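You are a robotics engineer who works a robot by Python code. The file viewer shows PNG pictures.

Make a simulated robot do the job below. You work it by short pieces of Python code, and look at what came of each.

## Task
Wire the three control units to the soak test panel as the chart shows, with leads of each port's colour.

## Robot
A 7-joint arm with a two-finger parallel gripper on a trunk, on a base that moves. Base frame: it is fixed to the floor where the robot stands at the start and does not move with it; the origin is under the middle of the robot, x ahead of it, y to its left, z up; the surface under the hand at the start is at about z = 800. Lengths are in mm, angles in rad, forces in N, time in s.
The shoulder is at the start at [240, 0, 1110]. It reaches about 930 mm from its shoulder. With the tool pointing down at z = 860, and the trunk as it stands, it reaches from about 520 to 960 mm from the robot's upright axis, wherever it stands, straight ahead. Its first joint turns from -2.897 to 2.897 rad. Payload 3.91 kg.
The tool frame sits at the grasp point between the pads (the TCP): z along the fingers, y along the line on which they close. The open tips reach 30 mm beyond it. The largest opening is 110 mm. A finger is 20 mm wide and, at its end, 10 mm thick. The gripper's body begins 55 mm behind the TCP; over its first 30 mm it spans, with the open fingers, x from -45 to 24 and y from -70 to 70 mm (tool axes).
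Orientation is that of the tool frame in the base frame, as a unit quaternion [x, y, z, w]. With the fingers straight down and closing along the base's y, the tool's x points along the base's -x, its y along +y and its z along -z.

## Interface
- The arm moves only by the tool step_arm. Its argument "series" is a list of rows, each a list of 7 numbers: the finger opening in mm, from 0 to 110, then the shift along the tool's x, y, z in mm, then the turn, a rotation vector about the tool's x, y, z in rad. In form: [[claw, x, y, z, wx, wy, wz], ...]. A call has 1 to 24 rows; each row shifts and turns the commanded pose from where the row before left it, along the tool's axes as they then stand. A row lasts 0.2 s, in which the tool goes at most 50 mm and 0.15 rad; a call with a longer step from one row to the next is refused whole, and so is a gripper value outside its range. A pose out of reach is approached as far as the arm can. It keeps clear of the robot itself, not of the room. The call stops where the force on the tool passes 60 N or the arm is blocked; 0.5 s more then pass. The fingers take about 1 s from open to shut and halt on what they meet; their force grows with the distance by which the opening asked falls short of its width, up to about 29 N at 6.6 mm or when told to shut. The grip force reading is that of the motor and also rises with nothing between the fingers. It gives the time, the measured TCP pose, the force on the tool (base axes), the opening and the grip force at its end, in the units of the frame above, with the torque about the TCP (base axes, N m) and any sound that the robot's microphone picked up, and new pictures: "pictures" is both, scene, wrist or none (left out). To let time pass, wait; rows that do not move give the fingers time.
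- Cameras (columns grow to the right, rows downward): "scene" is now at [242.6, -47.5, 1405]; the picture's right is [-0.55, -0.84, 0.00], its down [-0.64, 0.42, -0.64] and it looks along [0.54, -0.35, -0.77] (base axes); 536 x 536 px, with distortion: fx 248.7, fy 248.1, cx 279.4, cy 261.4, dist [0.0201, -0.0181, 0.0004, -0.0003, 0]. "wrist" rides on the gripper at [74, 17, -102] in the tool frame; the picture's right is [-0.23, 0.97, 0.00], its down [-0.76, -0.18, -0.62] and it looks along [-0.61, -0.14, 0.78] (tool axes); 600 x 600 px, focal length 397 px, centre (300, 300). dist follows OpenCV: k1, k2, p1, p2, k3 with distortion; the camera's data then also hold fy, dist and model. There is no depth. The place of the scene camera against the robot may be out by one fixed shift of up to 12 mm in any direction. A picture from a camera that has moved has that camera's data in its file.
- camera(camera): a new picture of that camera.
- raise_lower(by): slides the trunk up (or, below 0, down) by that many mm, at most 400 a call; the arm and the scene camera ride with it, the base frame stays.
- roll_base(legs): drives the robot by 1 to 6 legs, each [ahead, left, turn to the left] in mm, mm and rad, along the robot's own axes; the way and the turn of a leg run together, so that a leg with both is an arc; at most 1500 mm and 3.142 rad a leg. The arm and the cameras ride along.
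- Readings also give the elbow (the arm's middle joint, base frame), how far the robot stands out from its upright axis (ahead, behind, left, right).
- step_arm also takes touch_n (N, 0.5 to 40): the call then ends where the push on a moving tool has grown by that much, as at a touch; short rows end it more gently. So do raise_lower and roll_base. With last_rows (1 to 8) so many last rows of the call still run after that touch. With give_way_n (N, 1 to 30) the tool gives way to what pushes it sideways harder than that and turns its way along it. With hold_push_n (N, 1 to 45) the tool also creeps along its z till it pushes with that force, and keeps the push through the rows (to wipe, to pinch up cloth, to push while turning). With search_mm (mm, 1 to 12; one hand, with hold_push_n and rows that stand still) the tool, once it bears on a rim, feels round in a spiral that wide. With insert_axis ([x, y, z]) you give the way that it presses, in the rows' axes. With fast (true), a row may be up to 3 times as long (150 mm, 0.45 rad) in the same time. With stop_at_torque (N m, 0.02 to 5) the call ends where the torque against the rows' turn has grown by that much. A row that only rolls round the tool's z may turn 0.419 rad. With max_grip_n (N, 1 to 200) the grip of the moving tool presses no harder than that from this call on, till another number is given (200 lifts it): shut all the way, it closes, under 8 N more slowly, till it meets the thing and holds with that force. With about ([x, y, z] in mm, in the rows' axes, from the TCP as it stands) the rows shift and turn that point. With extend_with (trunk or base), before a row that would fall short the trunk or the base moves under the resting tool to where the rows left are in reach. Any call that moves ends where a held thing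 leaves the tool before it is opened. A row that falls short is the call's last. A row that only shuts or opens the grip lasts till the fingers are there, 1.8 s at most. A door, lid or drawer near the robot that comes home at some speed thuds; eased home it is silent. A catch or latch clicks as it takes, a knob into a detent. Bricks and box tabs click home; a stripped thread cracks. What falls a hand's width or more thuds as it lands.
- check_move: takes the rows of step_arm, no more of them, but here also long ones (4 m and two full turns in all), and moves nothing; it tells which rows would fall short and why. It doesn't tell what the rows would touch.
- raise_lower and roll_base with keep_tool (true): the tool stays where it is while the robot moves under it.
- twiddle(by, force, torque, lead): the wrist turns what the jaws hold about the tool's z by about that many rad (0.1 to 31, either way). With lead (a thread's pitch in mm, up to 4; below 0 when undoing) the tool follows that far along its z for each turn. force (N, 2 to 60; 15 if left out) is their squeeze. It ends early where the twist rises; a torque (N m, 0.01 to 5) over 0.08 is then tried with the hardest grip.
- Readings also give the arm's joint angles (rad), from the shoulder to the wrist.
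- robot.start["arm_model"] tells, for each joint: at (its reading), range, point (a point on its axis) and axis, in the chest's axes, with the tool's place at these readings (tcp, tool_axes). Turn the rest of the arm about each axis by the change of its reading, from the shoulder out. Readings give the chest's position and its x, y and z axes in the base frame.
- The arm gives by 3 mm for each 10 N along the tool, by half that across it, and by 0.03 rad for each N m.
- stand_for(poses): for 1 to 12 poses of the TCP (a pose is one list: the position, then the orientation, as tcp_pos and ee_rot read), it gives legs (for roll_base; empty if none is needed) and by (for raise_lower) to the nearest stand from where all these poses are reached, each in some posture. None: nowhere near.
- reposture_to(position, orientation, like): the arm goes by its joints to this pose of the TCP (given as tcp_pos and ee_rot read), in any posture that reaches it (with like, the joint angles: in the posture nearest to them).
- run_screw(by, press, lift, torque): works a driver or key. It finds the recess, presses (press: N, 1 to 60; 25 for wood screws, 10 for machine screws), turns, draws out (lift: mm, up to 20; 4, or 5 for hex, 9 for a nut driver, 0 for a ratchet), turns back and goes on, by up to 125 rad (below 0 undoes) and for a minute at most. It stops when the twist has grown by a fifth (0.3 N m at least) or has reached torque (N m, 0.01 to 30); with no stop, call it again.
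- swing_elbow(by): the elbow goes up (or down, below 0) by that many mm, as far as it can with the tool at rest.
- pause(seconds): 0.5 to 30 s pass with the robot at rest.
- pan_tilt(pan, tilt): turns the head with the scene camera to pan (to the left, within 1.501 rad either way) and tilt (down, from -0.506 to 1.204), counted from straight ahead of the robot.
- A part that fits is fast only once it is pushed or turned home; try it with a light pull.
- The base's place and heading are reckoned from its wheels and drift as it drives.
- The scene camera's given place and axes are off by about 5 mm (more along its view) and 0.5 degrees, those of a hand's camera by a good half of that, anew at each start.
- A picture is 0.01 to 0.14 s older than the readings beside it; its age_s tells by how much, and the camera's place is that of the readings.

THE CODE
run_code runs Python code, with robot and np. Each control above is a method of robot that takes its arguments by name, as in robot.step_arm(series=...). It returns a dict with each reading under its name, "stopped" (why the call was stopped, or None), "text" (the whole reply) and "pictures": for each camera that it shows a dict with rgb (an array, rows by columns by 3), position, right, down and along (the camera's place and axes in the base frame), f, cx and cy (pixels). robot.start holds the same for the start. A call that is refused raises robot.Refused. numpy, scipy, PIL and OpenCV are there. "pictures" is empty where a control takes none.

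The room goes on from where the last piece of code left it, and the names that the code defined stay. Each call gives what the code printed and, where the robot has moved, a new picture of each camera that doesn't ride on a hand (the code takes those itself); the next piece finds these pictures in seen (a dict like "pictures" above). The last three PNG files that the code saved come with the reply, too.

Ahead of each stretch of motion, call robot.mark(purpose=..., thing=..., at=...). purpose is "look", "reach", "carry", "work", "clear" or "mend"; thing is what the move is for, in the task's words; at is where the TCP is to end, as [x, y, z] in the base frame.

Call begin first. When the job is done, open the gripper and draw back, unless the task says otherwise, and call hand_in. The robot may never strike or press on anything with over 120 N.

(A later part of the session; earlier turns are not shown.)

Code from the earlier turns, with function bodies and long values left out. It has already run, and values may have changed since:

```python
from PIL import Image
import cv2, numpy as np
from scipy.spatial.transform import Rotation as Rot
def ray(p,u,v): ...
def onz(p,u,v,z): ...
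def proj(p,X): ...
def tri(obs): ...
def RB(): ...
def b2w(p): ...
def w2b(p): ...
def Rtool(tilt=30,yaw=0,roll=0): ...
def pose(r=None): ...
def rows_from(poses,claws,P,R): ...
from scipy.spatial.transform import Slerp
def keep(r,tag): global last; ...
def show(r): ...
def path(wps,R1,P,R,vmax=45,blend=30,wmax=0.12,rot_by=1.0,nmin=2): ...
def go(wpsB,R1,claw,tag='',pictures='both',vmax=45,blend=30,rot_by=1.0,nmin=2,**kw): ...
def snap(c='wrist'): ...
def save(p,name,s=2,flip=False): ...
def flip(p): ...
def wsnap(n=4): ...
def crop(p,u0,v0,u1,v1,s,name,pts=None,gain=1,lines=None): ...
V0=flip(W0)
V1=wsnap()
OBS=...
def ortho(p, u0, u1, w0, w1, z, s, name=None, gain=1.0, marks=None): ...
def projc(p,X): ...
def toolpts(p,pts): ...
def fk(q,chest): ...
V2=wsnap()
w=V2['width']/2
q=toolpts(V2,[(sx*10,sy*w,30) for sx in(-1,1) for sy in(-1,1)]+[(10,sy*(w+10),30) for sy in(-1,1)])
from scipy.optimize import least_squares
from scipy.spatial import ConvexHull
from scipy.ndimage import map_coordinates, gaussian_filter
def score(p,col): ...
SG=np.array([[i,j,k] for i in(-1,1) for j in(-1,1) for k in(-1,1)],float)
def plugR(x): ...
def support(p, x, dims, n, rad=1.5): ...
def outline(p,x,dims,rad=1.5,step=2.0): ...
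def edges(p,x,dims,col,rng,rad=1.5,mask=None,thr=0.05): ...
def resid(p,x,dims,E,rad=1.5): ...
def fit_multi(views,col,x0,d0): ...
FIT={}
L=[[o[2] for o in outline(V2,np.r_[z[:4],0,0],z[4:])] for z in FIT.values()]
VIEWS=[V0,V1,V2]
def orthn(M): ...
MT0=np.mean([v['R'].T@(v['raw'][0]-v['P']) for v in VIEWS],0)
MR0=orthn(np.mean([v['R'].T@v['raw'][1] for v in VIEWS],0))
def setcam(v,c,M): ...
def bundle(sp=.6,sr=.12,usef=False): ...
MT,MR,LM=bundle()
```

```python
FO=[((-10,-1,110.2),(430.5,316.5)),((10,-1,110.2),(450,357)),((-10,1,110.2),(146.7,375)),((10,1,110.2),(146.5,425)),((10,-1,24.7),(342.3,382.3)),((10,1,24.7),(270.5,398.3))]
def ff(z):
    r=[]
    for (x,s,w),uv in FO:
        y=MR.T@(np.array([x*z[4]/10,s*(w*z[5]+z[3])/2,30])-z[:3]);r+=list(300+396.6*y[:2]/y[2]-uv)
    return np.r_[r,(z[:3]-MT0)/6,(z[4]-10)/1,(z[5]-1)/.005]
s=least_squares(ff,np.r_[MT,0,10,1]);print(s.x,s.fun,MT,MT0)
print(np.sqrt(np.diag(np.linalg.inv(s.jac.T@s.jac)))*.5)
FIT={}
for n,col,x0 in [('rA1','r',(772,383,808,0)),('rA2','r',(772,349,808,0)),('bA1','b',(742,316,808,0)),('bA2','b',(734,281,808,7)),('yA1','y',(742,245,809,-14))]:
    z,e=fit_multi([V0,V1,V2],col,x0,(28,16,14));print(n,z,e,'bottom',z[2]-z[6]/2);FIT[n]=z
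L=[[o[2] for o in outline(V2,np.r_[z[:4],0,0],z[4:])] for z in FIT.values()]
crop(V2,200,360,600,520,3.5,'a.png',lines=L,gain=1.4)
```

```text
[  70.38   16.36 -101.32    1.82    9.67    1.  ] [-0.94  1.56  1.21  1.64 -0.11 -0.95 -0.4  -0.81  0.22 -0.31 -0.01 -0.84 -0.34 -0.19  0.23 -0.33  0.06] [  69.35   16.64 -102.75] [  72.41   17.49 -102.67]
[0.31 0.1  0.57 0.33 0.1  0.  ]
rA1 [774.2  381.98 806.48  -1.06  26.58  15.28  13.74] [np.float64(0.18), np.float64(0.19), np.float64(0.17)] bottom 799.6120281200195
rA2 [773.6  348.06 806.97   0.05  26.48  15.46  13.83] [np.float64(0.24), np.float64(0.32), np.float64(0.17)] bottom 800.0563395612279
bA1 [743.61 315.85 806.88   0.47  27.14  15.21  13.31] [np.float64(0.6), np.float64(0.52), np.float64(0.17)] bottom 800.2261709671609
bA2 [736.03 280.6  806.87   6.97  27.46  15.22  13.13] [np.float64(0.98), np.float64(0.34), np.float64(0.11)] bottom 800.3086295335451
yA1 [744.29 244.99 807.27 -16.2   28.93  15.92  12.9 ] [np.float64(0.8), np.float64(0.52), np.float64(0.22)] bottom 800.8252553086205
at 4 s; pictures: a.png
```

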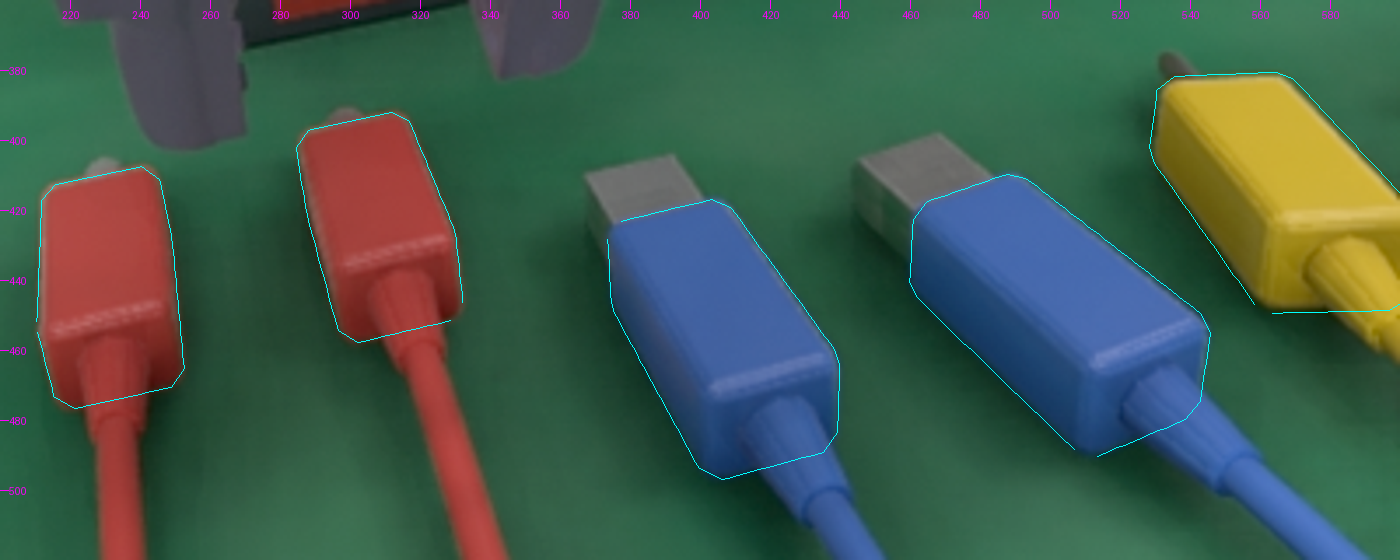

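```python
MTP=np.array([70.3,16.4,-101.5])
def bundle(sp=.6,sr=.12,verbose=True):
    keys=list(OBS);nv=len(VIEWS);idx={id(v):i for i,v in enumerate(VIEWS)}
    X0=np.array([tri(OBS[k])[0] if len(OBS[k])>1 else LM[k] for k in keys])
    def cams(z):
        mt=MTP+z[:3];mr=MR0@Rot.from_rotvec(np.radians(z[3:6])).as_matrix();out=[]
        for i,v in enumerate(VIEWS):
            d=z[6+6*i:12+6*i];R=Rot.from_rotvec(np.radians(d[3:])).as_matrix()@v['R'];P=v['P']+d[:3]
            out.append((P+R@mt,R@mr,P,R))
        return mt,mr,out
    def f(z):
        mt,mr,C=cams(z);X=z[6+6*nv:].reshape(-1,3);r=[z[:3]/[.5,.2,.7],z[3:6]/.35]
        for i,v in enumerate(VIEWS):
            d=z[6+6*i:12+6*i];r+=[d[:3]/sp,d[3:]/sr]
            c,M,P,R=C[i]
            r+=[(P+R@MT0-v['raw'][0])/sp/1.5,np.degrees(Rot.from_matrix((R@MR0).T@orthn(v['raw'][1])).as_rotvec())/sr]
        for k,x in zip(keys,X):
            for v,a,b in OBS[k]:
                c,M,_,_=C[idx[id(v)]];y=M.T@(x-c);r.append([(300+396.6*y[0]/y[2]-a)/.4,(300+396.6*y[1]/y[2]-b)/.4])
        D=dict(zip(keys,X))
        for grp in (['Ap','Ad','As','Bp','Cp'],['ApTL','AsTL','AsTR','AdTR','BpTL'],['ApBL','AsBL','AsBR','AdBR','BpBL'],['s1','s2','s3','s4']):
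            zz=np.array([D[k][2] for k in grp]);r.append((zz-zz.mean())/.15)
        return np.concatenate([np.ravel(a) for a in r])
    s=least_squares(f,np.r_[np.zeros(6+6*nv),X0.ravel()],loss='soft_l1',f_scale=2)
    z=s.x;mt,mr,C=cams(z)
    print('cost',s.cost,'mount',z[:6])
    for i,v in enumerate(VIEWS): setcam(v,C[i][0],C[i][1]);v['Pe'],v['Re']=C[i][2:]
    return mt,mr,dict(zip(keys,z[6+6*nv:].reshape(-1,3)))
MT,MR,LM=bundle()
H=-0.544
for k in ('Ap','Ad','As','Bp','Cp','D1','Abl','Abr','Bbl','s1'): print(k,w2b(LM[k]))
z,e=fit_multi([V0,V1,V2],'r',(776,343,806,0),(27,15,13));print(z,e)
print(w2b(V2['Pe']),w2b(V2['P']))
EST=None
def go(wpsB,R1,claw,tag='',pictures='none',vmax=45,blend=30,rot_by=1.0,nmin=2,extra=None,**kw):
    global EST,CMD
    P,R=EST if EST is not None else pose()
    ps=path([b2w(w) for w in wpsB],R1,P,R,vmax,blend,rot_by=rot_by,nmin=nmin)
    cl=[claw(i/len(ps)) if callable(claw) else claw for i in range(len(ps))]
    r=robot.step_arm(series=rows_from(ps,cl,P,R)+(extra or []),pictures=pictures,**kw)
    EST=None;CMD=ps[-1]
    keep(r,tag);show(r);return r
EST=(V2['Pe'],V2['Re'])
T=(z[0]-15,z[1],832.8)
robot.mark(purpose='reach',thing='red lead plug for unit A POWER',at=list(b2w(T)))
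r=go([T],Rtool(),21.5,'down1',vmax=12,touch_n=5)
V3=wsnap();crop(V3,200,230,420,480,5,'a.png',gain=1.4)
```

```text
cost 19.161380065926085 mount [-0.09 -0.01 -0.03 -0.21 -0.04 -0.09]
Ap [829.56 325.54 841.01]
Ad [829.51 273.35 841.03]
As [829.53 221.35 841.06]
Bp [829.48 133.4  841.04]
Cp [829.63 -60.3  841.02]
D1 [849.49 139.26 941.33]
Abl [830.33 356.7  800.69]
Abr [832.56 188.09 799.46]
Bbl [831.04 164.43 800.21]
s1 [770.71 316.76 809.53]
[775.73 343.14 805.48  -0.29  26.41  15.45  13.94] [np.float64(0.23), np.float64(0.33), np.float64(0.17)]
[745.44 345.1  870.08] [745.2  345.22 870.1 ]
t 6.3 B [759.44 344.48 832.4 ] rot [-0.33 -0.12  0.04] F [-0.22 -0.02  0.1 ] w 21.6 g 0.0 stop None []
at 6 s; pictures: scene, a.png
```

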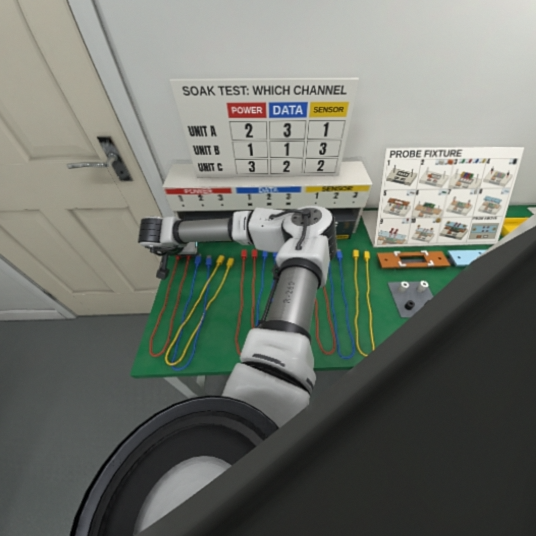

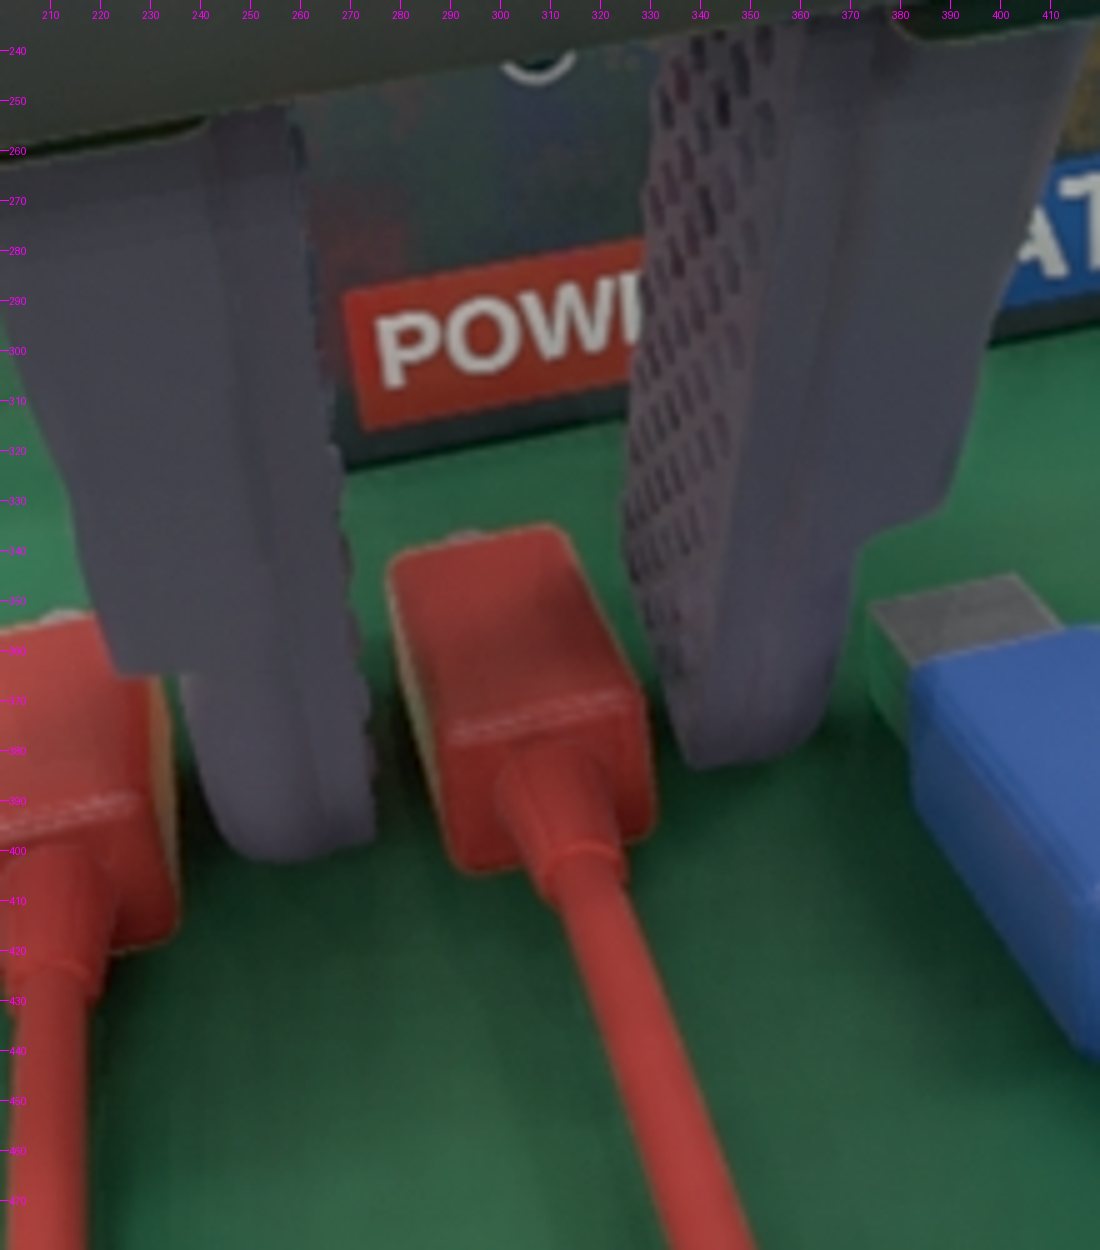

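```python
def calib(v):
    v['raw']=(np.array(v['position']),np.stack([v['right'],v['down'],v['along']],1))
    Rc=orthn(v['raw'][1])@MR0.T;Pc=v['raw'][0]-Rc@MT0
    R=Slerp([0,1],Rot.from_matrix([v['R'],Rc]))(.5).as_matrix();P=.65*v['P']+.35*Pc
    v['Pe'],v['Re']=P,R;v['Pc']=Pc;setcam(v,P+R@MT,R@MR);return v
calib(V3)
def look(n=4): return calib(wsnap(n))
DIM={'r':np.array([26.5,15.4,13.8]),'b':np.array([27.2,15.25,13.3]),'y':np.array([26.5,15.4,13.8])}
def fit_plug(v,col,x0,free=(0,1,3),rngs=(7,5,3,2,2),prior=None,mask=None):
    x=np.array(x0,float);free=list(free);xp=x.copy()
    for rng in rngs:
        E=edges(v,x,DIM[col],col,rng,mask=mask)
        def f(z):
            y=x.copy();y[free]=z
            r=resid(v,y,DIM[col],E)
            return np.r_[r,(y-xp)[free]/np.array(prior)] if prior is not None else r
        x[free]=least_squares(f,x[free],loss='soft_l1',f_scale=.4).x
    r=resid(v,x,DIM[col],E)
    return x,np.median(np.abs(r)).round(2),len(r)
print(fit_plug(V3,'r',[775.7,343.1,806,0,0,0]),w2b(V3['Pe']),w2b(V3['Pc']))
print(fit_plug(V3,'r',[775.7,343.1,806,0,0,0],free=(0,1,2,3,4,5)))
print(projc(V3,[LM['ApTL'],LM['ApBL']]),'seen',(200+342/5,230+292/5),(200+362/5,230+433/5))
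r=keep(robot.step_arm(series=[[0,0,0,0,0,0,0]],pictures='none'),'close1');show(r)
V4=look();crop(V4,200,230,420,480,5,'a.png',gain=1.4)
x,e,n=fit_plug(V4,'r',[775.7,344,806,0,0,0]);print(x,e,n,w2b(V4['Pe']),w2b(V4['Pc']))
print(fit_plug(V4,'r',x,free=(0,1,2,3,4,5)))
```

```text
(array([774.26, 343.52, 806.  ,  -0.03,   0.  ,   0.  ]), np.float64(0.54), 70) [759.35 343.86 832.39] [759.19 342.71 832.37]
(array([786.39, 341.63, 798.3 ,   4.17,  -9.76,   1.23]), np.float64(0.26), 66)
[[268.64 287.91]
 [272.37 316.29]] seen (268.4, 288.4) (272.4, 316.6)
t 7.0 B [759.35 344.43 832.7 ] rot [-0.33 -0.12  0.04] F [-0.17 -0.69  1.  ] w 13.7 g 28.5 stop None []
[773.9  342.38 806.    -9.88   0.     0.  ] 0.78 55 [759.26 343.82 832.72] [759.09 342.68 832.76]
(array([781.98, 341.73, 800.69,  -7.05,  -7.56,   2.81]), np.float64(0.4), 60)
at 7 s; pictures: scene, a.png
```

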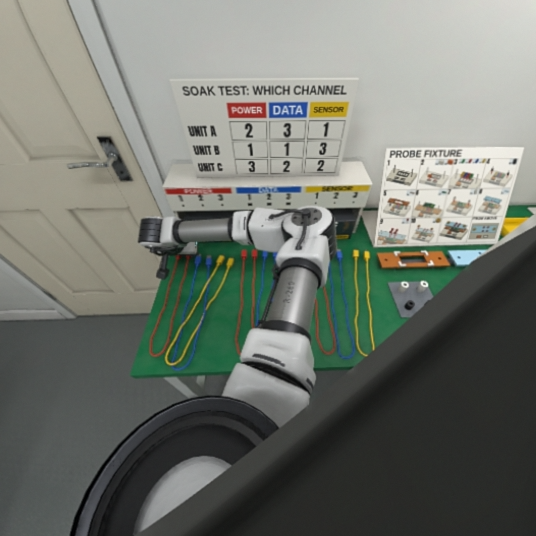

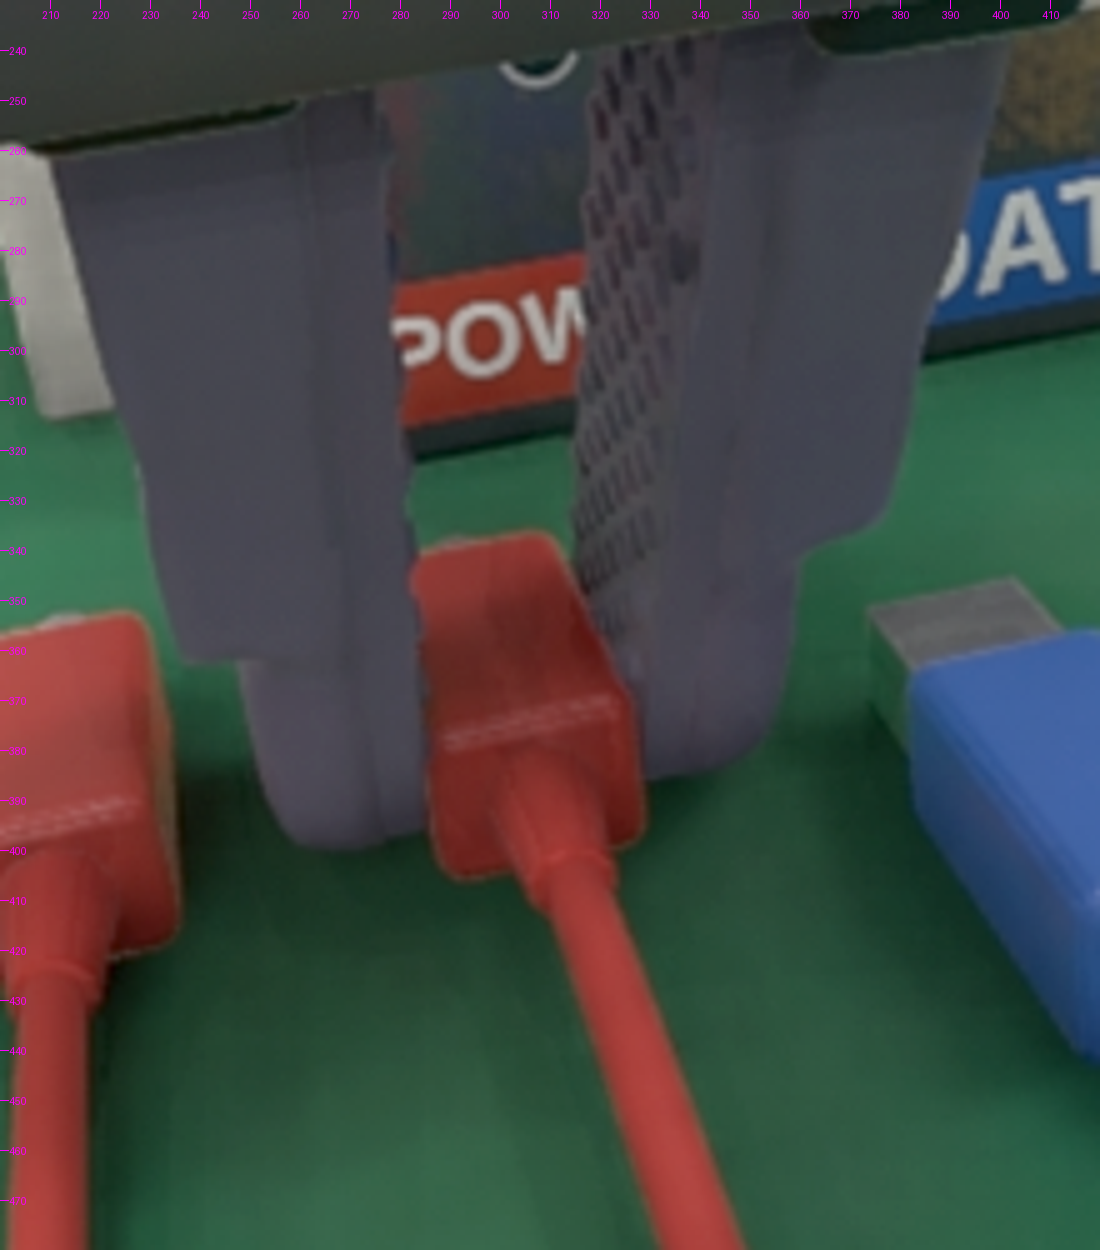

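```python
def edges(p,x,dims,col,rng,rad=None,mask=None,thr=0.04):
    rad=RAD if rad is None else rad
    sc=score(p,col);res=[];ts=np.arange(-rng-1.5,rng+1.51,.25);t2=np.arange(-2.5,2.51,.25)
    if 'fl' not in p: p['fl']=[p['rgb'][...,ch].astype(float) for ch in range(3)]
    for i,j,c,n,t in outline(p,x,dims,rad):
        if not(3<c[0]<597 and 3<c[1]<597): continue
        if mask is not None and not mask(c,n): continue
        pts=c[None]+ts[:,None]*n[None]-.5
        v=map_coordinates(sc,[pts[:,1],pts[:,0]],order=1,mode='nearest')
        g=v[:-8]-v[8:];k=np.argmax(g)
        if g[k]<thr*2 or k==0 or k==len(g)-1: continue
        c1=c+n*ts[k+4];pts=c1[None]+t2[:,None]*n[None]-.5
        rgb=np.stack([map_coordinates(ch,[pts[:,1],pts[:,0]],order=1,mode='nearest') for ch in p['fl']],1)
        ci,co=rgb[:4].mean(0),rgb[-4:].mean(0);d=ci-co
        if np.linalg.norm(d)<15: continue
        a=np.clip((rgb-co)@d/(d@d),-.1,1.1)
        off=t2[0]-.125+a.sum()*.25
        res.append((i,j,c1+n*off,t))
    return res
RAD=1.5
def fit_all(items,d0,rad0):
    global RAD
    z=np.r_[d0,rad0,806,np.ravel([[x[0],x[1],x[2]] for _,_,x in items])].astype(float)
    for rng in (4,2.5,2):
        X=lambda z,k:np.r_[z[5+3*k],z[6+3*k],z[4],z[7+3*k],0,0]
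        E=[[edges(p,X(z,k),z[:3],col,rng,z[3]) for p in vs] for k,(vs,col,_) in enumerate(items)]
        f=lambda z:np.concatenate([resid(p,X(z,k),z[:3],e,z[3]) for k,(vs,_,_) in enumerate(items) for p,e in zip(vs,E[k])]+[[(z[3]-1.5)/.2]])
        s=least_squares(f,z,loss='soft_l1',f_scale=.3);z=s.x
    return z,np.median(np.abs(s.fun))
print(fit_all([([V1,V2,V3],'r',(775,343.2,0)),([V1,V2],'r',(776.5,377,-1))],(26,15,13),1.5))
print(fit_all([([V1,V2,V3],'b',(745.5,311.3,0)),([V1,V2],'b',(737.7,276,6.6))],(27,15,13),1.5))
print(fit_all([([V1,V2],'y',(745,241,-16))],(27,15,13),1.5))
```

```text
(array([ 27.72,  15.15,  13.01,   1.52, 804.84, 776.53, 343.08,  -0.38, 776.86, 377.14,  -0.91]), np.float64(0.20172612834474135))
(array([ 27.74,  15.05,  12.91,   1.55, 804.84, 746.07, 310.94,  -0.2 , 738.29, 275.51,   6.19]), np.float64(0.18108134832222067))
(array([ 28.  ,  15.17,  12.68,   1.57, 806.05, 745.52, 240.53, -15.86]), np.float64(0.12352233612651276))
at 7 s; pictures: none, as the robot has not moved
```

```python
for k in DIM: DIM[k]=np.array([27.9,15.1,13.0])
def handview(v):
    h={k:v[k] for k in('rgb','f','cx','cy')};R=Rtool();setcam(h,R@MT,R@MR);return h
def held(v,col,x0=(15,0,-27,0,0,0),free=(0,1,2,4),prior=(3,.5,.7,2),name=None):
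    h=handview(v)
    m=lambda c,n: not(n[0]<-.8 and c[1]<378)
    x,e,n=fit_plug(h,col,x0,free=free,prior=np.array(prior)/.5,mask=m,rngs=(6,4,3,2,2))
    if name: crop(v,250,270,370,420,8,name,lines=[[o[2] for o in outline(h,x,DIM[col])]],gain=1.4)
    return x,e,n
h3=handview(V3)
print(fit_plug(h3,'r',(16,-.5,-27.3,0,0,0)),fit_plug(h3,'r',(16,-.5,-27.3,0,0,0),free=(0,1,2,3)),fit_plug(h3,'r',(16,-.5,-27.3,0,0,0),free=(0,1,2,3,4)))
print(held(V4,'r',(16,0,-27.3,0,0,0),free=(0,1),prior=(9,9)))
print(held(V4,'r',(16,0,-27.3,0,0,0),free=(0,1,4),prior=(9,9,9)))
print(held(V4,'r',(16,0,-27.3,0,0,0),name='a.png'))
```

```text
(array([ 16.7 ,  -0.73, -27.3 ,  -0.36,   0.  ,   0.  ]), np.float64(0.16), 70) (array([ 17.32,  -0.82, -27.69,  -0.24,   0.  ,   0.  ]), np.float64(0.22), 69) (array([ 18.73,  -1.04, -28.62,   0.19,  -1.43,   0.  ]), np.float64(0.21), 72)
(array([ 16.15,   0.37, -27.3 ,   0.  ,   0.  ,   0.  ]), np.float64(0.38), 55)
(array([ 16.23,   0.35, -27.3 ,   0.  ,   0.94,   0.  ]), np.float64(0.34), 55)
(array([ 20.15,  -0.41, -29.83,   0.  ,  -1.83,   0.  ]), np.float64(0.29), 56)
at 7 s; pictures: a.png
```

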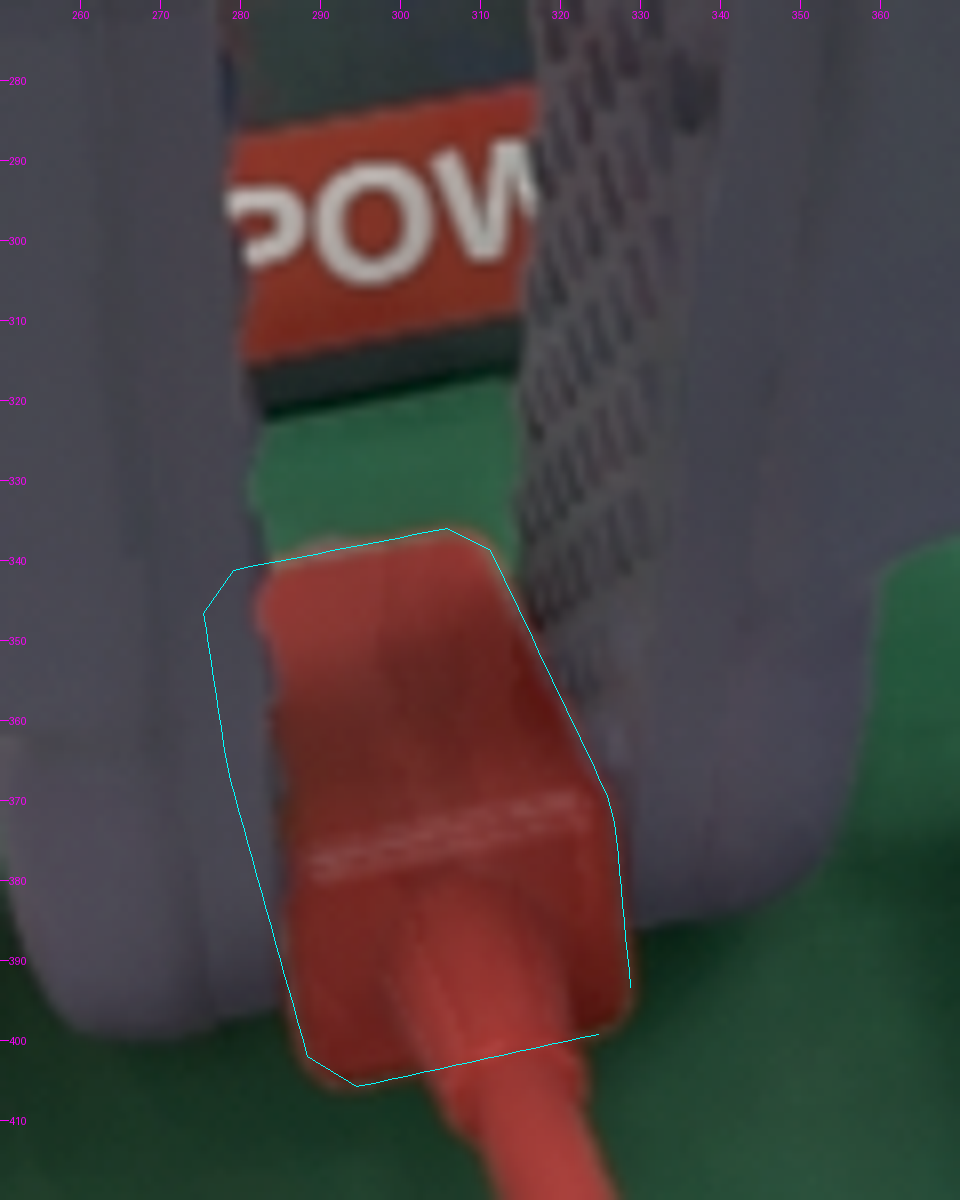

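```python
def held(v,col,x0=(16,0.3,-27.3,0,0,0),free=(0,1,4),prior=(9,9,3),name=None):
    h=handview(v)
    m=lambda c,n: not(n[0]<-.8 and c[1]<389)
    x,e,n=fit_plug(h,col,x0,free=free,prior=np.array(prior)/.5,mask=m,rngs=(6,4,3,2,2))
    if name: crop(v,250,280,370,420,8,name,lines=[[o[2] for o in outline(h,x,DIM[col])]],gain=1.4)
    return x,e,n
G,e,n=held(V4,'r',(16,0.3,-27.6,0,0,0));print(G,e,n)
PORT={'Ap':np.array([829.5,325.5,841.]),'Ad':np.array([829.5,273.4,841.]),'As':np.array([829.5,221.3,841.]),
'Bp':np.array([829.5,133.3,841.]),'Bd':np.array([829.5,81.2,841.]),'Bs':np.array([829.5,29.1,841.]),
'Cp':np.array([829.5,-59.5,841.]),'Cd':np.array([829.5,-111.6,841.]),'Cs':np.array([829.5,-163.7,841.])}
T=PORT['Ap']-G[:3]-[14+9+11,0,0]
robot.mark(purpose='carry',thing='red lead plug to unit A POWER',at=list(b2w(T)))
EST=(V4['Pe'],V4['Re'])
r=go([(760,342,860),T],Rtool(),0,'carry1',vmax=14,blend=15)
V5=look();print(T,w2b(V5['Pe']),w2b(V5['Pc']))
print(held(V5,'r',G,name='b.png'))
crop(V5,150,200,600,600,2.6,'a.png',pts=projc(V5,[b2w(PORT[k]) for k in PORT]),gain=1.4)
```

```text
[ 16.73   0.26 -27.6    0.     0.62   0.  ] 0.3 54
t 8.4 B [780.85 326.47 868.6 ] rot [ 0.07  0.14 -0.09] F [0.15 0.33 0.2 ] w 13.7 g 28.7 stop None []
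[778.77 325.24 868.6 ] [780.71 326.17 868.49] [780.45 325.61 868.29]
(array([ 16.62,   0.36, -27.6 ,   0.  ,   0.59,   0.  ]), np.float64(0.43), 52)
at 8 s; pictures: scene, b.png, a.png
```

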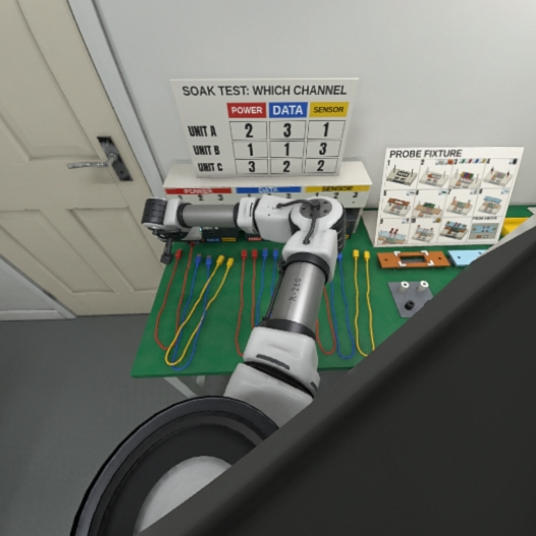

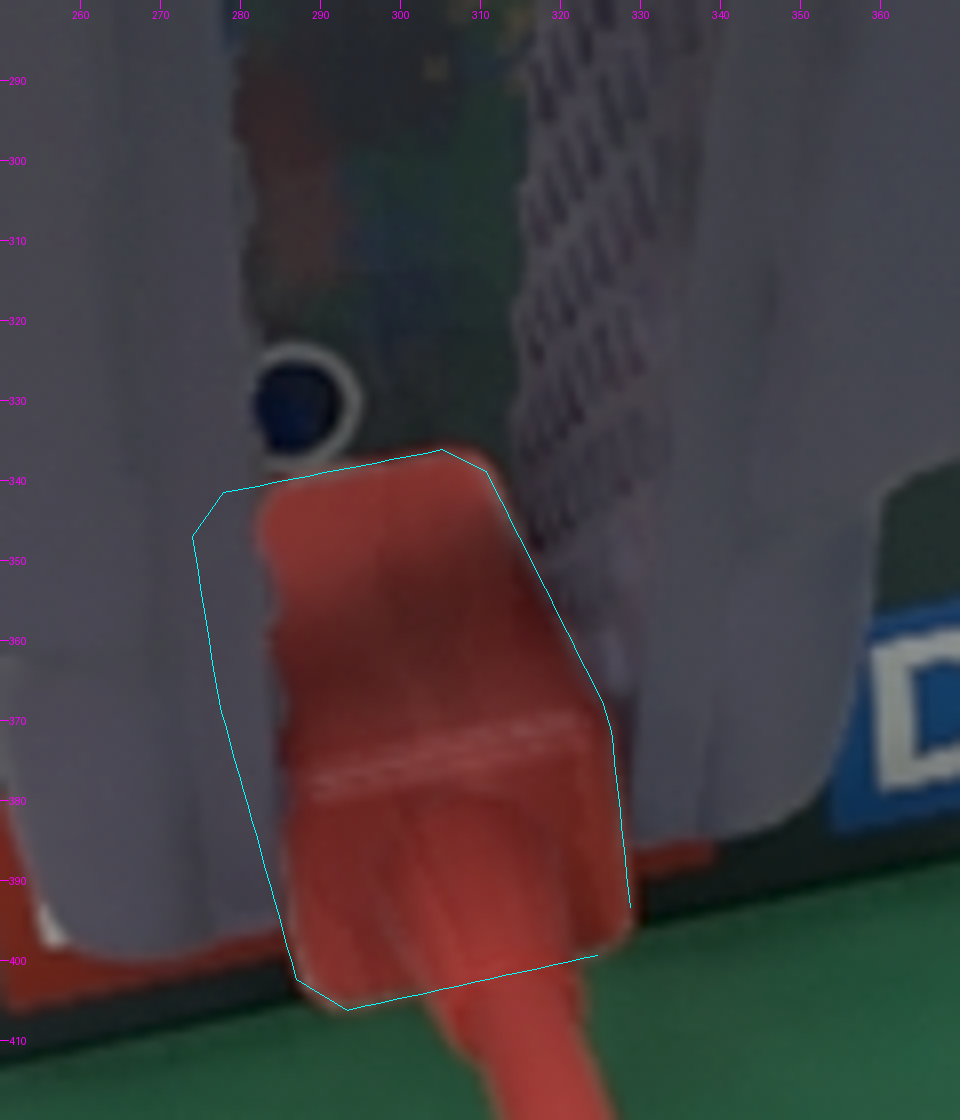

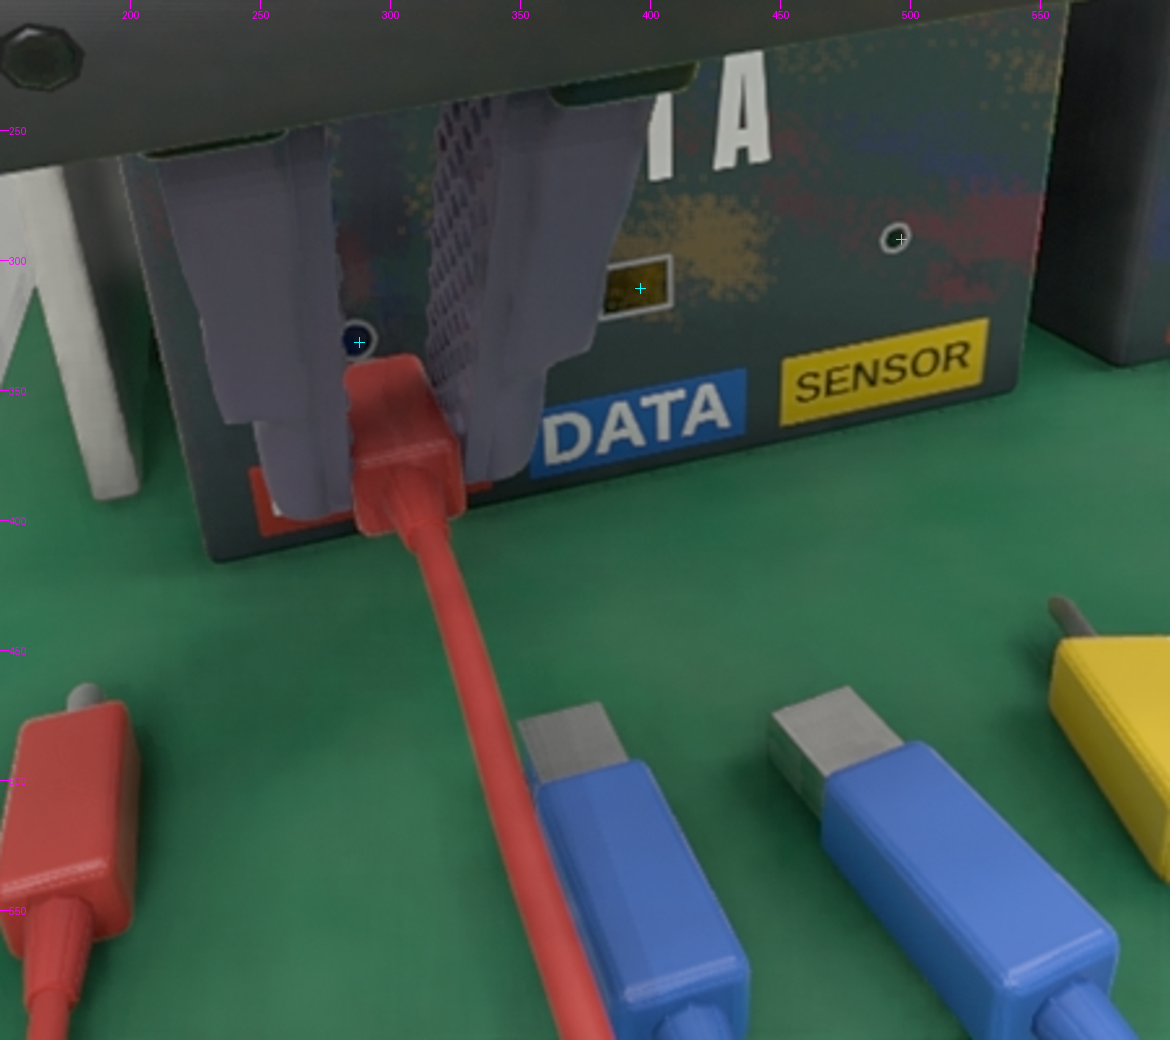

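```python
def rect(p,c,hw,hh,s=8,arr=None):
    ws=c[1]+hw-(np.arange(int(2*hw*s))+.5)/s;zs=c[2]+hh-(np.arange(int(2*hh*s))+.5)/s
    Wg,Zg=np.meshgrid(ws,zs);X=np.stack([np.full(Wg.size,c[0]),Wg.ravel(),Zg.ravel()],1)@RB().T
    q=(projc(p,X)-.5).astype(np.float32).reshape(Wg.shape+(2,))
    return cv2.remap(p['rgb'] if arr is None else arr,q[...,0],q[...,1],cv2.INTER_CUBIC if arr is None else cv2.INTER_NEAREST)
ims=[rect(V5,PORT[k],12,12,16) for k in('Ap','Ad','As')]
ims2=[rect(V1,LM_,12,12,16) for LM_ in (np.array([849.5,338,941.3]),np.array([849.5,139.3,941.3]),PORT['Ad'])]
a=np.vstack([np.hstack(ims),np.hstack(ims2)]);Image.fromarray((255*(a/255.)**.7).astype(np.uint8)).save('a.png')
for nm,uv in [('P1',(202.6,289.8)),('P2',(259.4,279.8)),('P3',(313.8,270.1)),('D1',(389,256.8)),('D2',(438.5,248.2)),('S1',(595.8,220.2))]:
    o,d=ray(V1,*uv);o=w2b(o);d=w2b(d);print(nm,o+d*(849.5-o[0])/d[0],o+d*(941.3-o[2])/d[2])
```

```text
P1 [849.5  339.44 941.13] [849.  339.4 941.3]
P2 [849.5  281.32 941.1 ] [848.92 281.35 941.3 ]
P3 [849.5  223.31 941.21] [849.24 223.36 941.3 ]
D1 [849.5  139.14 941.25] [849.34 139.21 941.3 ]
D2 [849.5   81.03 941.09] [848.89  81.38 941.3 ]
S1 [ 849.5  -119.58  941.39] [ 849.75 -119.85  941.3 ]
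at 8 s; pictures: a.png
```

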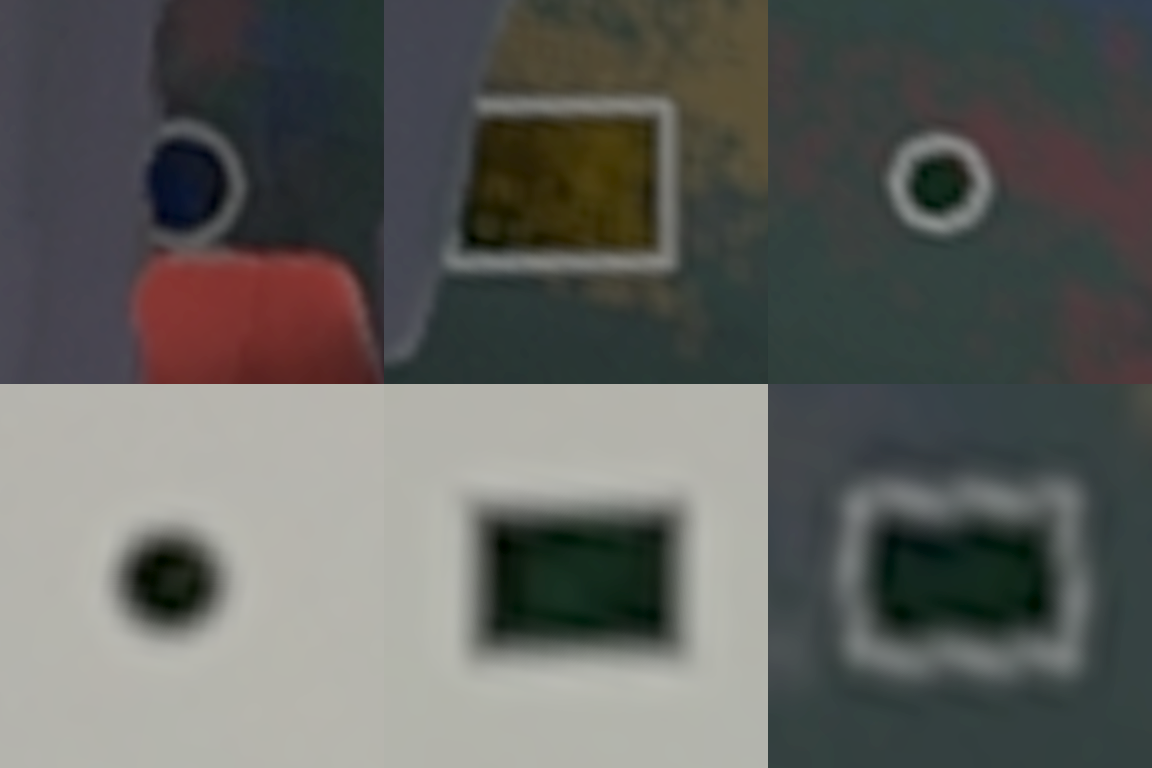

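```python
for k,w in dict(P1=339.3,P2=281.3,P3=223.3,D1=139.2,D2=81.2,D3=23.2,S1=-61,S2=-119,S3=-177).items(): PORT[k]=np.array([849.3,w,941.2])
def kind(k): return {'p':'r','d':'b','s':'y'}[k[1] if k[0] in 'ABC' else k[0].lower()]
def occl(v):
    # pixels hidden by the hand, the held plug or any lead
    h=handview(v);m=np.zeros((600,600),np.uint8);w=(v['width']+1.8)/2;R=Rtool()
    for s in(-1,1):
        for z0,z1,t0,t1,hx in((8,30,10,10,10),(-60,10,24,14.5,10.5)):
            pts=[(x,s*(w-.1+d*t),z) for x in(-hx,hx) for z,t in((z0,t0),(z1,t1)) for d in(0,1)]
            q=projc(h,np.array(pts)@R.T);cv2.fillConvexPoly(m,cv2.convexHull((q*16).astype(np.int32)),1,shift=4)
    cv2.fillConvexPoly(m,np.array([[0,0],[600,0],[600,198],[0,296]],np.int32),1)
    a=v['rgb'].astype(float);r,g,b=a[...,0],a[...,1],a[...,2]
    m|=((r>g*1.9)&(r>55)).astype(np.uint8)|((b>r*1.9)&(b>85)).astype(np.uint8)|((r>b*2.2)&(r>110)).astype(np.uint8)
    return cv2.dilate(m,np.ones((3,3),np.uint8))
def findport(v,k,c=None,srch=3.5,s=8):
    c=PORT[k] if c is None else c;kd=kind(k);unit=k[0] in 'ABC'
    if 'occ' not in v: v['occ']=occl(v)
    q=projc(v,b2w(c))[0]
    if not(8<q[0]<592 and 8<q[1]<592): return None
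    hw,hh={'r':(5.5,5.5),'b':(8.5,6.5),'y':(4.5,4.5)}[kd]
    Y,Z=np.meshgrid((np.arange(int(2*hw*s))+.5)/s-hw,(np.arange(int(2*hh*s))+.5)/s-hh)
    d={'r':np.hypot(Y,Z)-3.1,'y':np.hypot(Y,Z)-2.1,'b':np.maximum(abs(Y)-6.3,abs(Z)-4.3)}[kd]
    Tm=np.where(d<0,0,np.where(d<1.0,1 if unit else .75,.35 if unit else 1.)).astype(np.float32)
    pxmm=np.linalg.norm(b2w(c)-v['position'])/396.6
    Tm=gaussian_filter(Tm,.8*pxmm*s);M0=((d<2.2)&(d>-2)).astype(np.float32)
    I=rect(v,c,hw+srch,hh+srch,s).min(2).astype(np.float32);Vis=(1-rect(v,c,hw+srch,hh+srch,s,v['occ'])).astype(np.float32)
    cc=lambda A,B:cv2.matchTemplate(A.astype(np.float32),B.astype(np.float32),cv2.TM_CCORR).astype(float)
    I=I/100;N=cc(Vis,M0)+1e-6;sI=cc(I*Vis,M0);sT=cc(Vis,Tm*M0)
    ncc=(cc(I*Vis,Tm*M0)-sI*sT/N)/np.sqrt(np.maximum((cc(I*I*Vis,M0)-sI**2/N)*(cc(Vis,Tm*Tm*M0)-sT**2/N),1e-3))
    fr=N/M0.sum();ncc[fr<.3]=0
    i,j=np.unravel_index(np.argmax(ncc*np.minimum(1,fr/.5)**.3),ncc.shape)
    if i in(0,ncc.shape[0]-1) or j in(0,ncc.shape[1]-1) or ncc[i,j]<.75: return None
    pk=lambda a,b,c_:np.clip(.5*(a-c_)/(a-2*b+c_-1e-9),-.5,.5)
    dy=-((j+pk(*ncc[i,j-1:j+2]))/s-srch);dz=-((i+pk(*ncc[i-1:i+2,j]))/s-srch)
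    return projc(v,b2w(c+[0,dy,dz]))[0],np.array([dy,dz]),round(ncc[i,j],2),round(fr[i,j],2)
for nm,v in (('V1',V1),('V2',V2),('V5',V5)):
    for k in PORT:
        f=findport(v,k)
        if f: print(nm,k,*f)
def locate(v,keys,sp=.7,sr=.13,verbose=True):
    ob=[(k,findport(v,k)) for k in keys];ob=[(k,f) for k,f in ob if f]
    P0,R0=v['Pe'],v['Re']
    def f(z):
        R=Rot.from_rotvec(np.radians(z[3:])).as_matrix()@R0;c=P0+z[:3]+R@MT;M=R@MR;r=[z[:3]/sp,z[3:]/sr]
        for k,o in ob:
            y=M.T@(b2w(PORT[k])-c);r.append((300+396.6*y[:2]/y[2]-o[0])/(.3 if o[3]>.6 else .5))
        return np.concatenate(r)
    s=least_squares(f,np.zeros(6),loss='soft_l1',f_scale=2);z=s.x
    v['Re']=Rot.from_rotvec(np.radians(z[3:])).as_matrix()@R0;v['Pe']=P0+z[:3];setcam(v,v['Pe']+v['Re']@MT,v['Re']@MR)
    v['ports']=dict(ob)
    if verbose: print('located',[(k,o[1].round(1).tolist(),o[2],o[3]) for k,o in ob],'shift',w2b(z[:3]),z[3:],'res',s.fun[6:]*.3,'TCP',w2b(v['Pe']))
    return v
locate(V5,['Ap','Ad','As'])
def aimpt(v,k):
    if k in v.get('ports',{}):
        o,d=ray(v,*v['ports'][k][0]);o=w2b(o);d=w2b(d);return o+d*(PORT[k][0]-o[0])/d[0]
    return PORT[k]
PIN={'r':9.,'b':11.,'y':13.}
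def tipG(G,col): return G[:3]+plugR(G)@[14+PIN[col],0,0]
def tipB(v,G,col): return w2b(v['Pe']+v['Re']@Rtool().T@b2w(tipG(G,col)))
print(aimpt(V5,'Ap'),tipB(V5,G,'r'))
# pin lengths
for v,uv in ((V5,(150+85/2.6,200+684/2.6)),):
    print(w2b(onz(v,*uv,805+2.75)))
print(fit_plug(V5,'r',[776.9,377,805,-1,0,0]))
for uv in ((150+772/2.6,200+712/2.6),(150+848/2.6,200+686/2.6)): print(w2b(onz(V5,*uv,805+4)))
print(fit_plug(V5,'b',[738.3,275.5,805,6,0,0]))
print(w2b(onz(V5,150+1058/2.6,200+603/2.6,805.5)))
```

```text
V1 Ap [235.13 380.83] [-0.2  -0.03] 0.79 1.0
V1 Ad [282.96 370.77] [-0.14 -0.11] 0.89 1.0
V1 As [329.19 361.04] [-0.13 -0.18] 0.81 1.0
V1 Bp [403.92 345.21] [-0.31 -0.17] 0.75 1.0
V1 Cp [553.5  313.57] [-0.27 -0.2 ] 0.87 1.0
V1 Cd [591.22 305.56] [-0.57 -0.16] 0.79 1.0
V1 P1 [202.71 289.99] [ 0.06 -0.22] 0.99 1.0
V1 P2 [259.38 279.97] [ 0.08 -0.2 ] 1.0 1.0
V1 P3 [313.81 270.31] [ 0.06 -0.15] 1.0 1.0
V1 D1 [388.98 256.99] [ 0.06 -0.1 ] 0.99 1.0
V1 D2 [438.5  248.22] [-0.06 -0.06] 0.99 1.0
V2 Ap [310.46 300.67] [ 0.02 -0.14] 0.93 1.0
V2 As [484.23 268.58] [0.06 0.03] 0.93 1.0
V5 Ap [286.12 331.23] [0.86 0.4 ] 0.95 0.52
V5 Ad [394.28 310.71] [1.06 0.44] 0.97 0.4
V5 As [494.44 291.59] [1.26 0.53] 0.95 1.0
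located [('Ap', [0.9, 0.4], np.float64(0.95), np.float64(0.52)), ('Ad', [1.1, 0.4], np.float64(0.97), np.float64(0.4)), ('As', [1.3, 0.5], np.float64(0.95), np.float64(1.0))] shift [-0.49 -0.76 -0.16] [ 0.02  0.   -0.05] res [ 0.01 -0.03  0.04 -0.03  0.03  0.05] TCP [780.22 325.41 868.33]
[829.5  325.51 840.98] [819.9  325.58 840.41]
[798.62 376.63 807.75]
(array([776.77, 377.25, 805.  ,  -0.54,   0.  ,   0.  ]), np.float64(0.12), 105)
[762.77 284.09 809.  ]
[763.76 272.4  809.  ]
(array([738.  , 275.75, 805.  ,   5.53,   0.  ,   0.  ]), np.float64(0.33), 133)
[771.68 232.78 805.5 ]
at 8 s; pictures: none, as the robot has not moved
```

```python
def rel(dB_list,claw=0,v=None,tag='',dR=None,**kw):
    # rows given as shifts in bench axes; the hand's orientation is taken from view v
    R=v['Re'] if v is not None else pose()[1]
    rows=[[float(claw)]+list(map(float,R.T@b2w(d)))+[0,0,0] for d in dB_list]
    r=robot.step_arm(series=rows,pictures='none',**kw);keep(r,tag);show(r);return r
d=aimpt(V5,'Ap')-tipB(V5,G,'r');print(d)
robot.mark(purpose='work',thing='push red plug into unit A POWER',at=list(V5['Pe']+b2w(d+[9,0,0])))
r=rel([[3,d[1],d[2]],[3,0,0]]+[[2,0,0]]*7,v=V5,tag='ins1',touch_n=4)
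print(r['text'])
V6=locate(look(),['Ad','As']);G6=held(V6,'r',G,name='b.png');print(G6,tipB(V6,G6[0],'r'))
```

```text
[ 9.6  -0.07  0.57]
t 10.5 B [793.22 326.12 867.6 ] rot [ 0.12 -0.01 -0.22] F [-0.84  1.01 -1.  ] w 13.7 g 29.2 stop stopped in row 8: the force on the tool changed by as much as was asked; the commanded pose now lies on the row's line, as far along as the tool got []
time_s: 10.5
tcp_pos: [847.5, -131.5, 867.6]
ee_rot: [0.258, 0.931, -0.071, 0.249]
ft_force: [-0.2, 1.3, -1.0]
torque: [0.01, 0.0, 0.01]
width: 13.7
gripper_force: 29.2
joint angles: [0.986, 1.6, -1.758, 1.693, -2.087, 1.25, -1.761]
elbow: [467.5, -279.1, 1115.7]
joints allow a turn about the tool's z of: [5.411, -1.396]
trunk travel left (down, up): [-625.0, 58.0]
robot x, y, heading: [3.4, -2.6, 0.0]
stands out: [876.0, 340.0, 340.0, 352.0]
chest position: [140.8, 0.3, 1109.3]
chest axes: [[1.0, 0.0, 0.0], [0.0, 1.0, 0.0], [0.0, 0.0, 1.0]]
head pan, tilt: [-0.579, 0.876]
stopped in row 8: the force on the tool changed by as much as was asked; the commanded pose now lies on the row's line, as far along as the tool got
located [('Ad', [0.3, -1.0], np.float64(0.95), np.float64(0.89)), ('As', [0.3, -0.9], np.float64(0.94), np.float64(1.0))] shift [ 0.19 -0.38  0.85] [-0.02 -0.01 -0.02] res [-0.   -0.12  0.02  0.06] TCP [793.14 325.43 868.31]
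(array([ 17.07,   0.34, -27.6 ,   0.  ,   0.89,   0.  ]), np.float64(0.39), 52) [833.21 325.7  840.35]
at 11 s; pictures: scene, b.png
```

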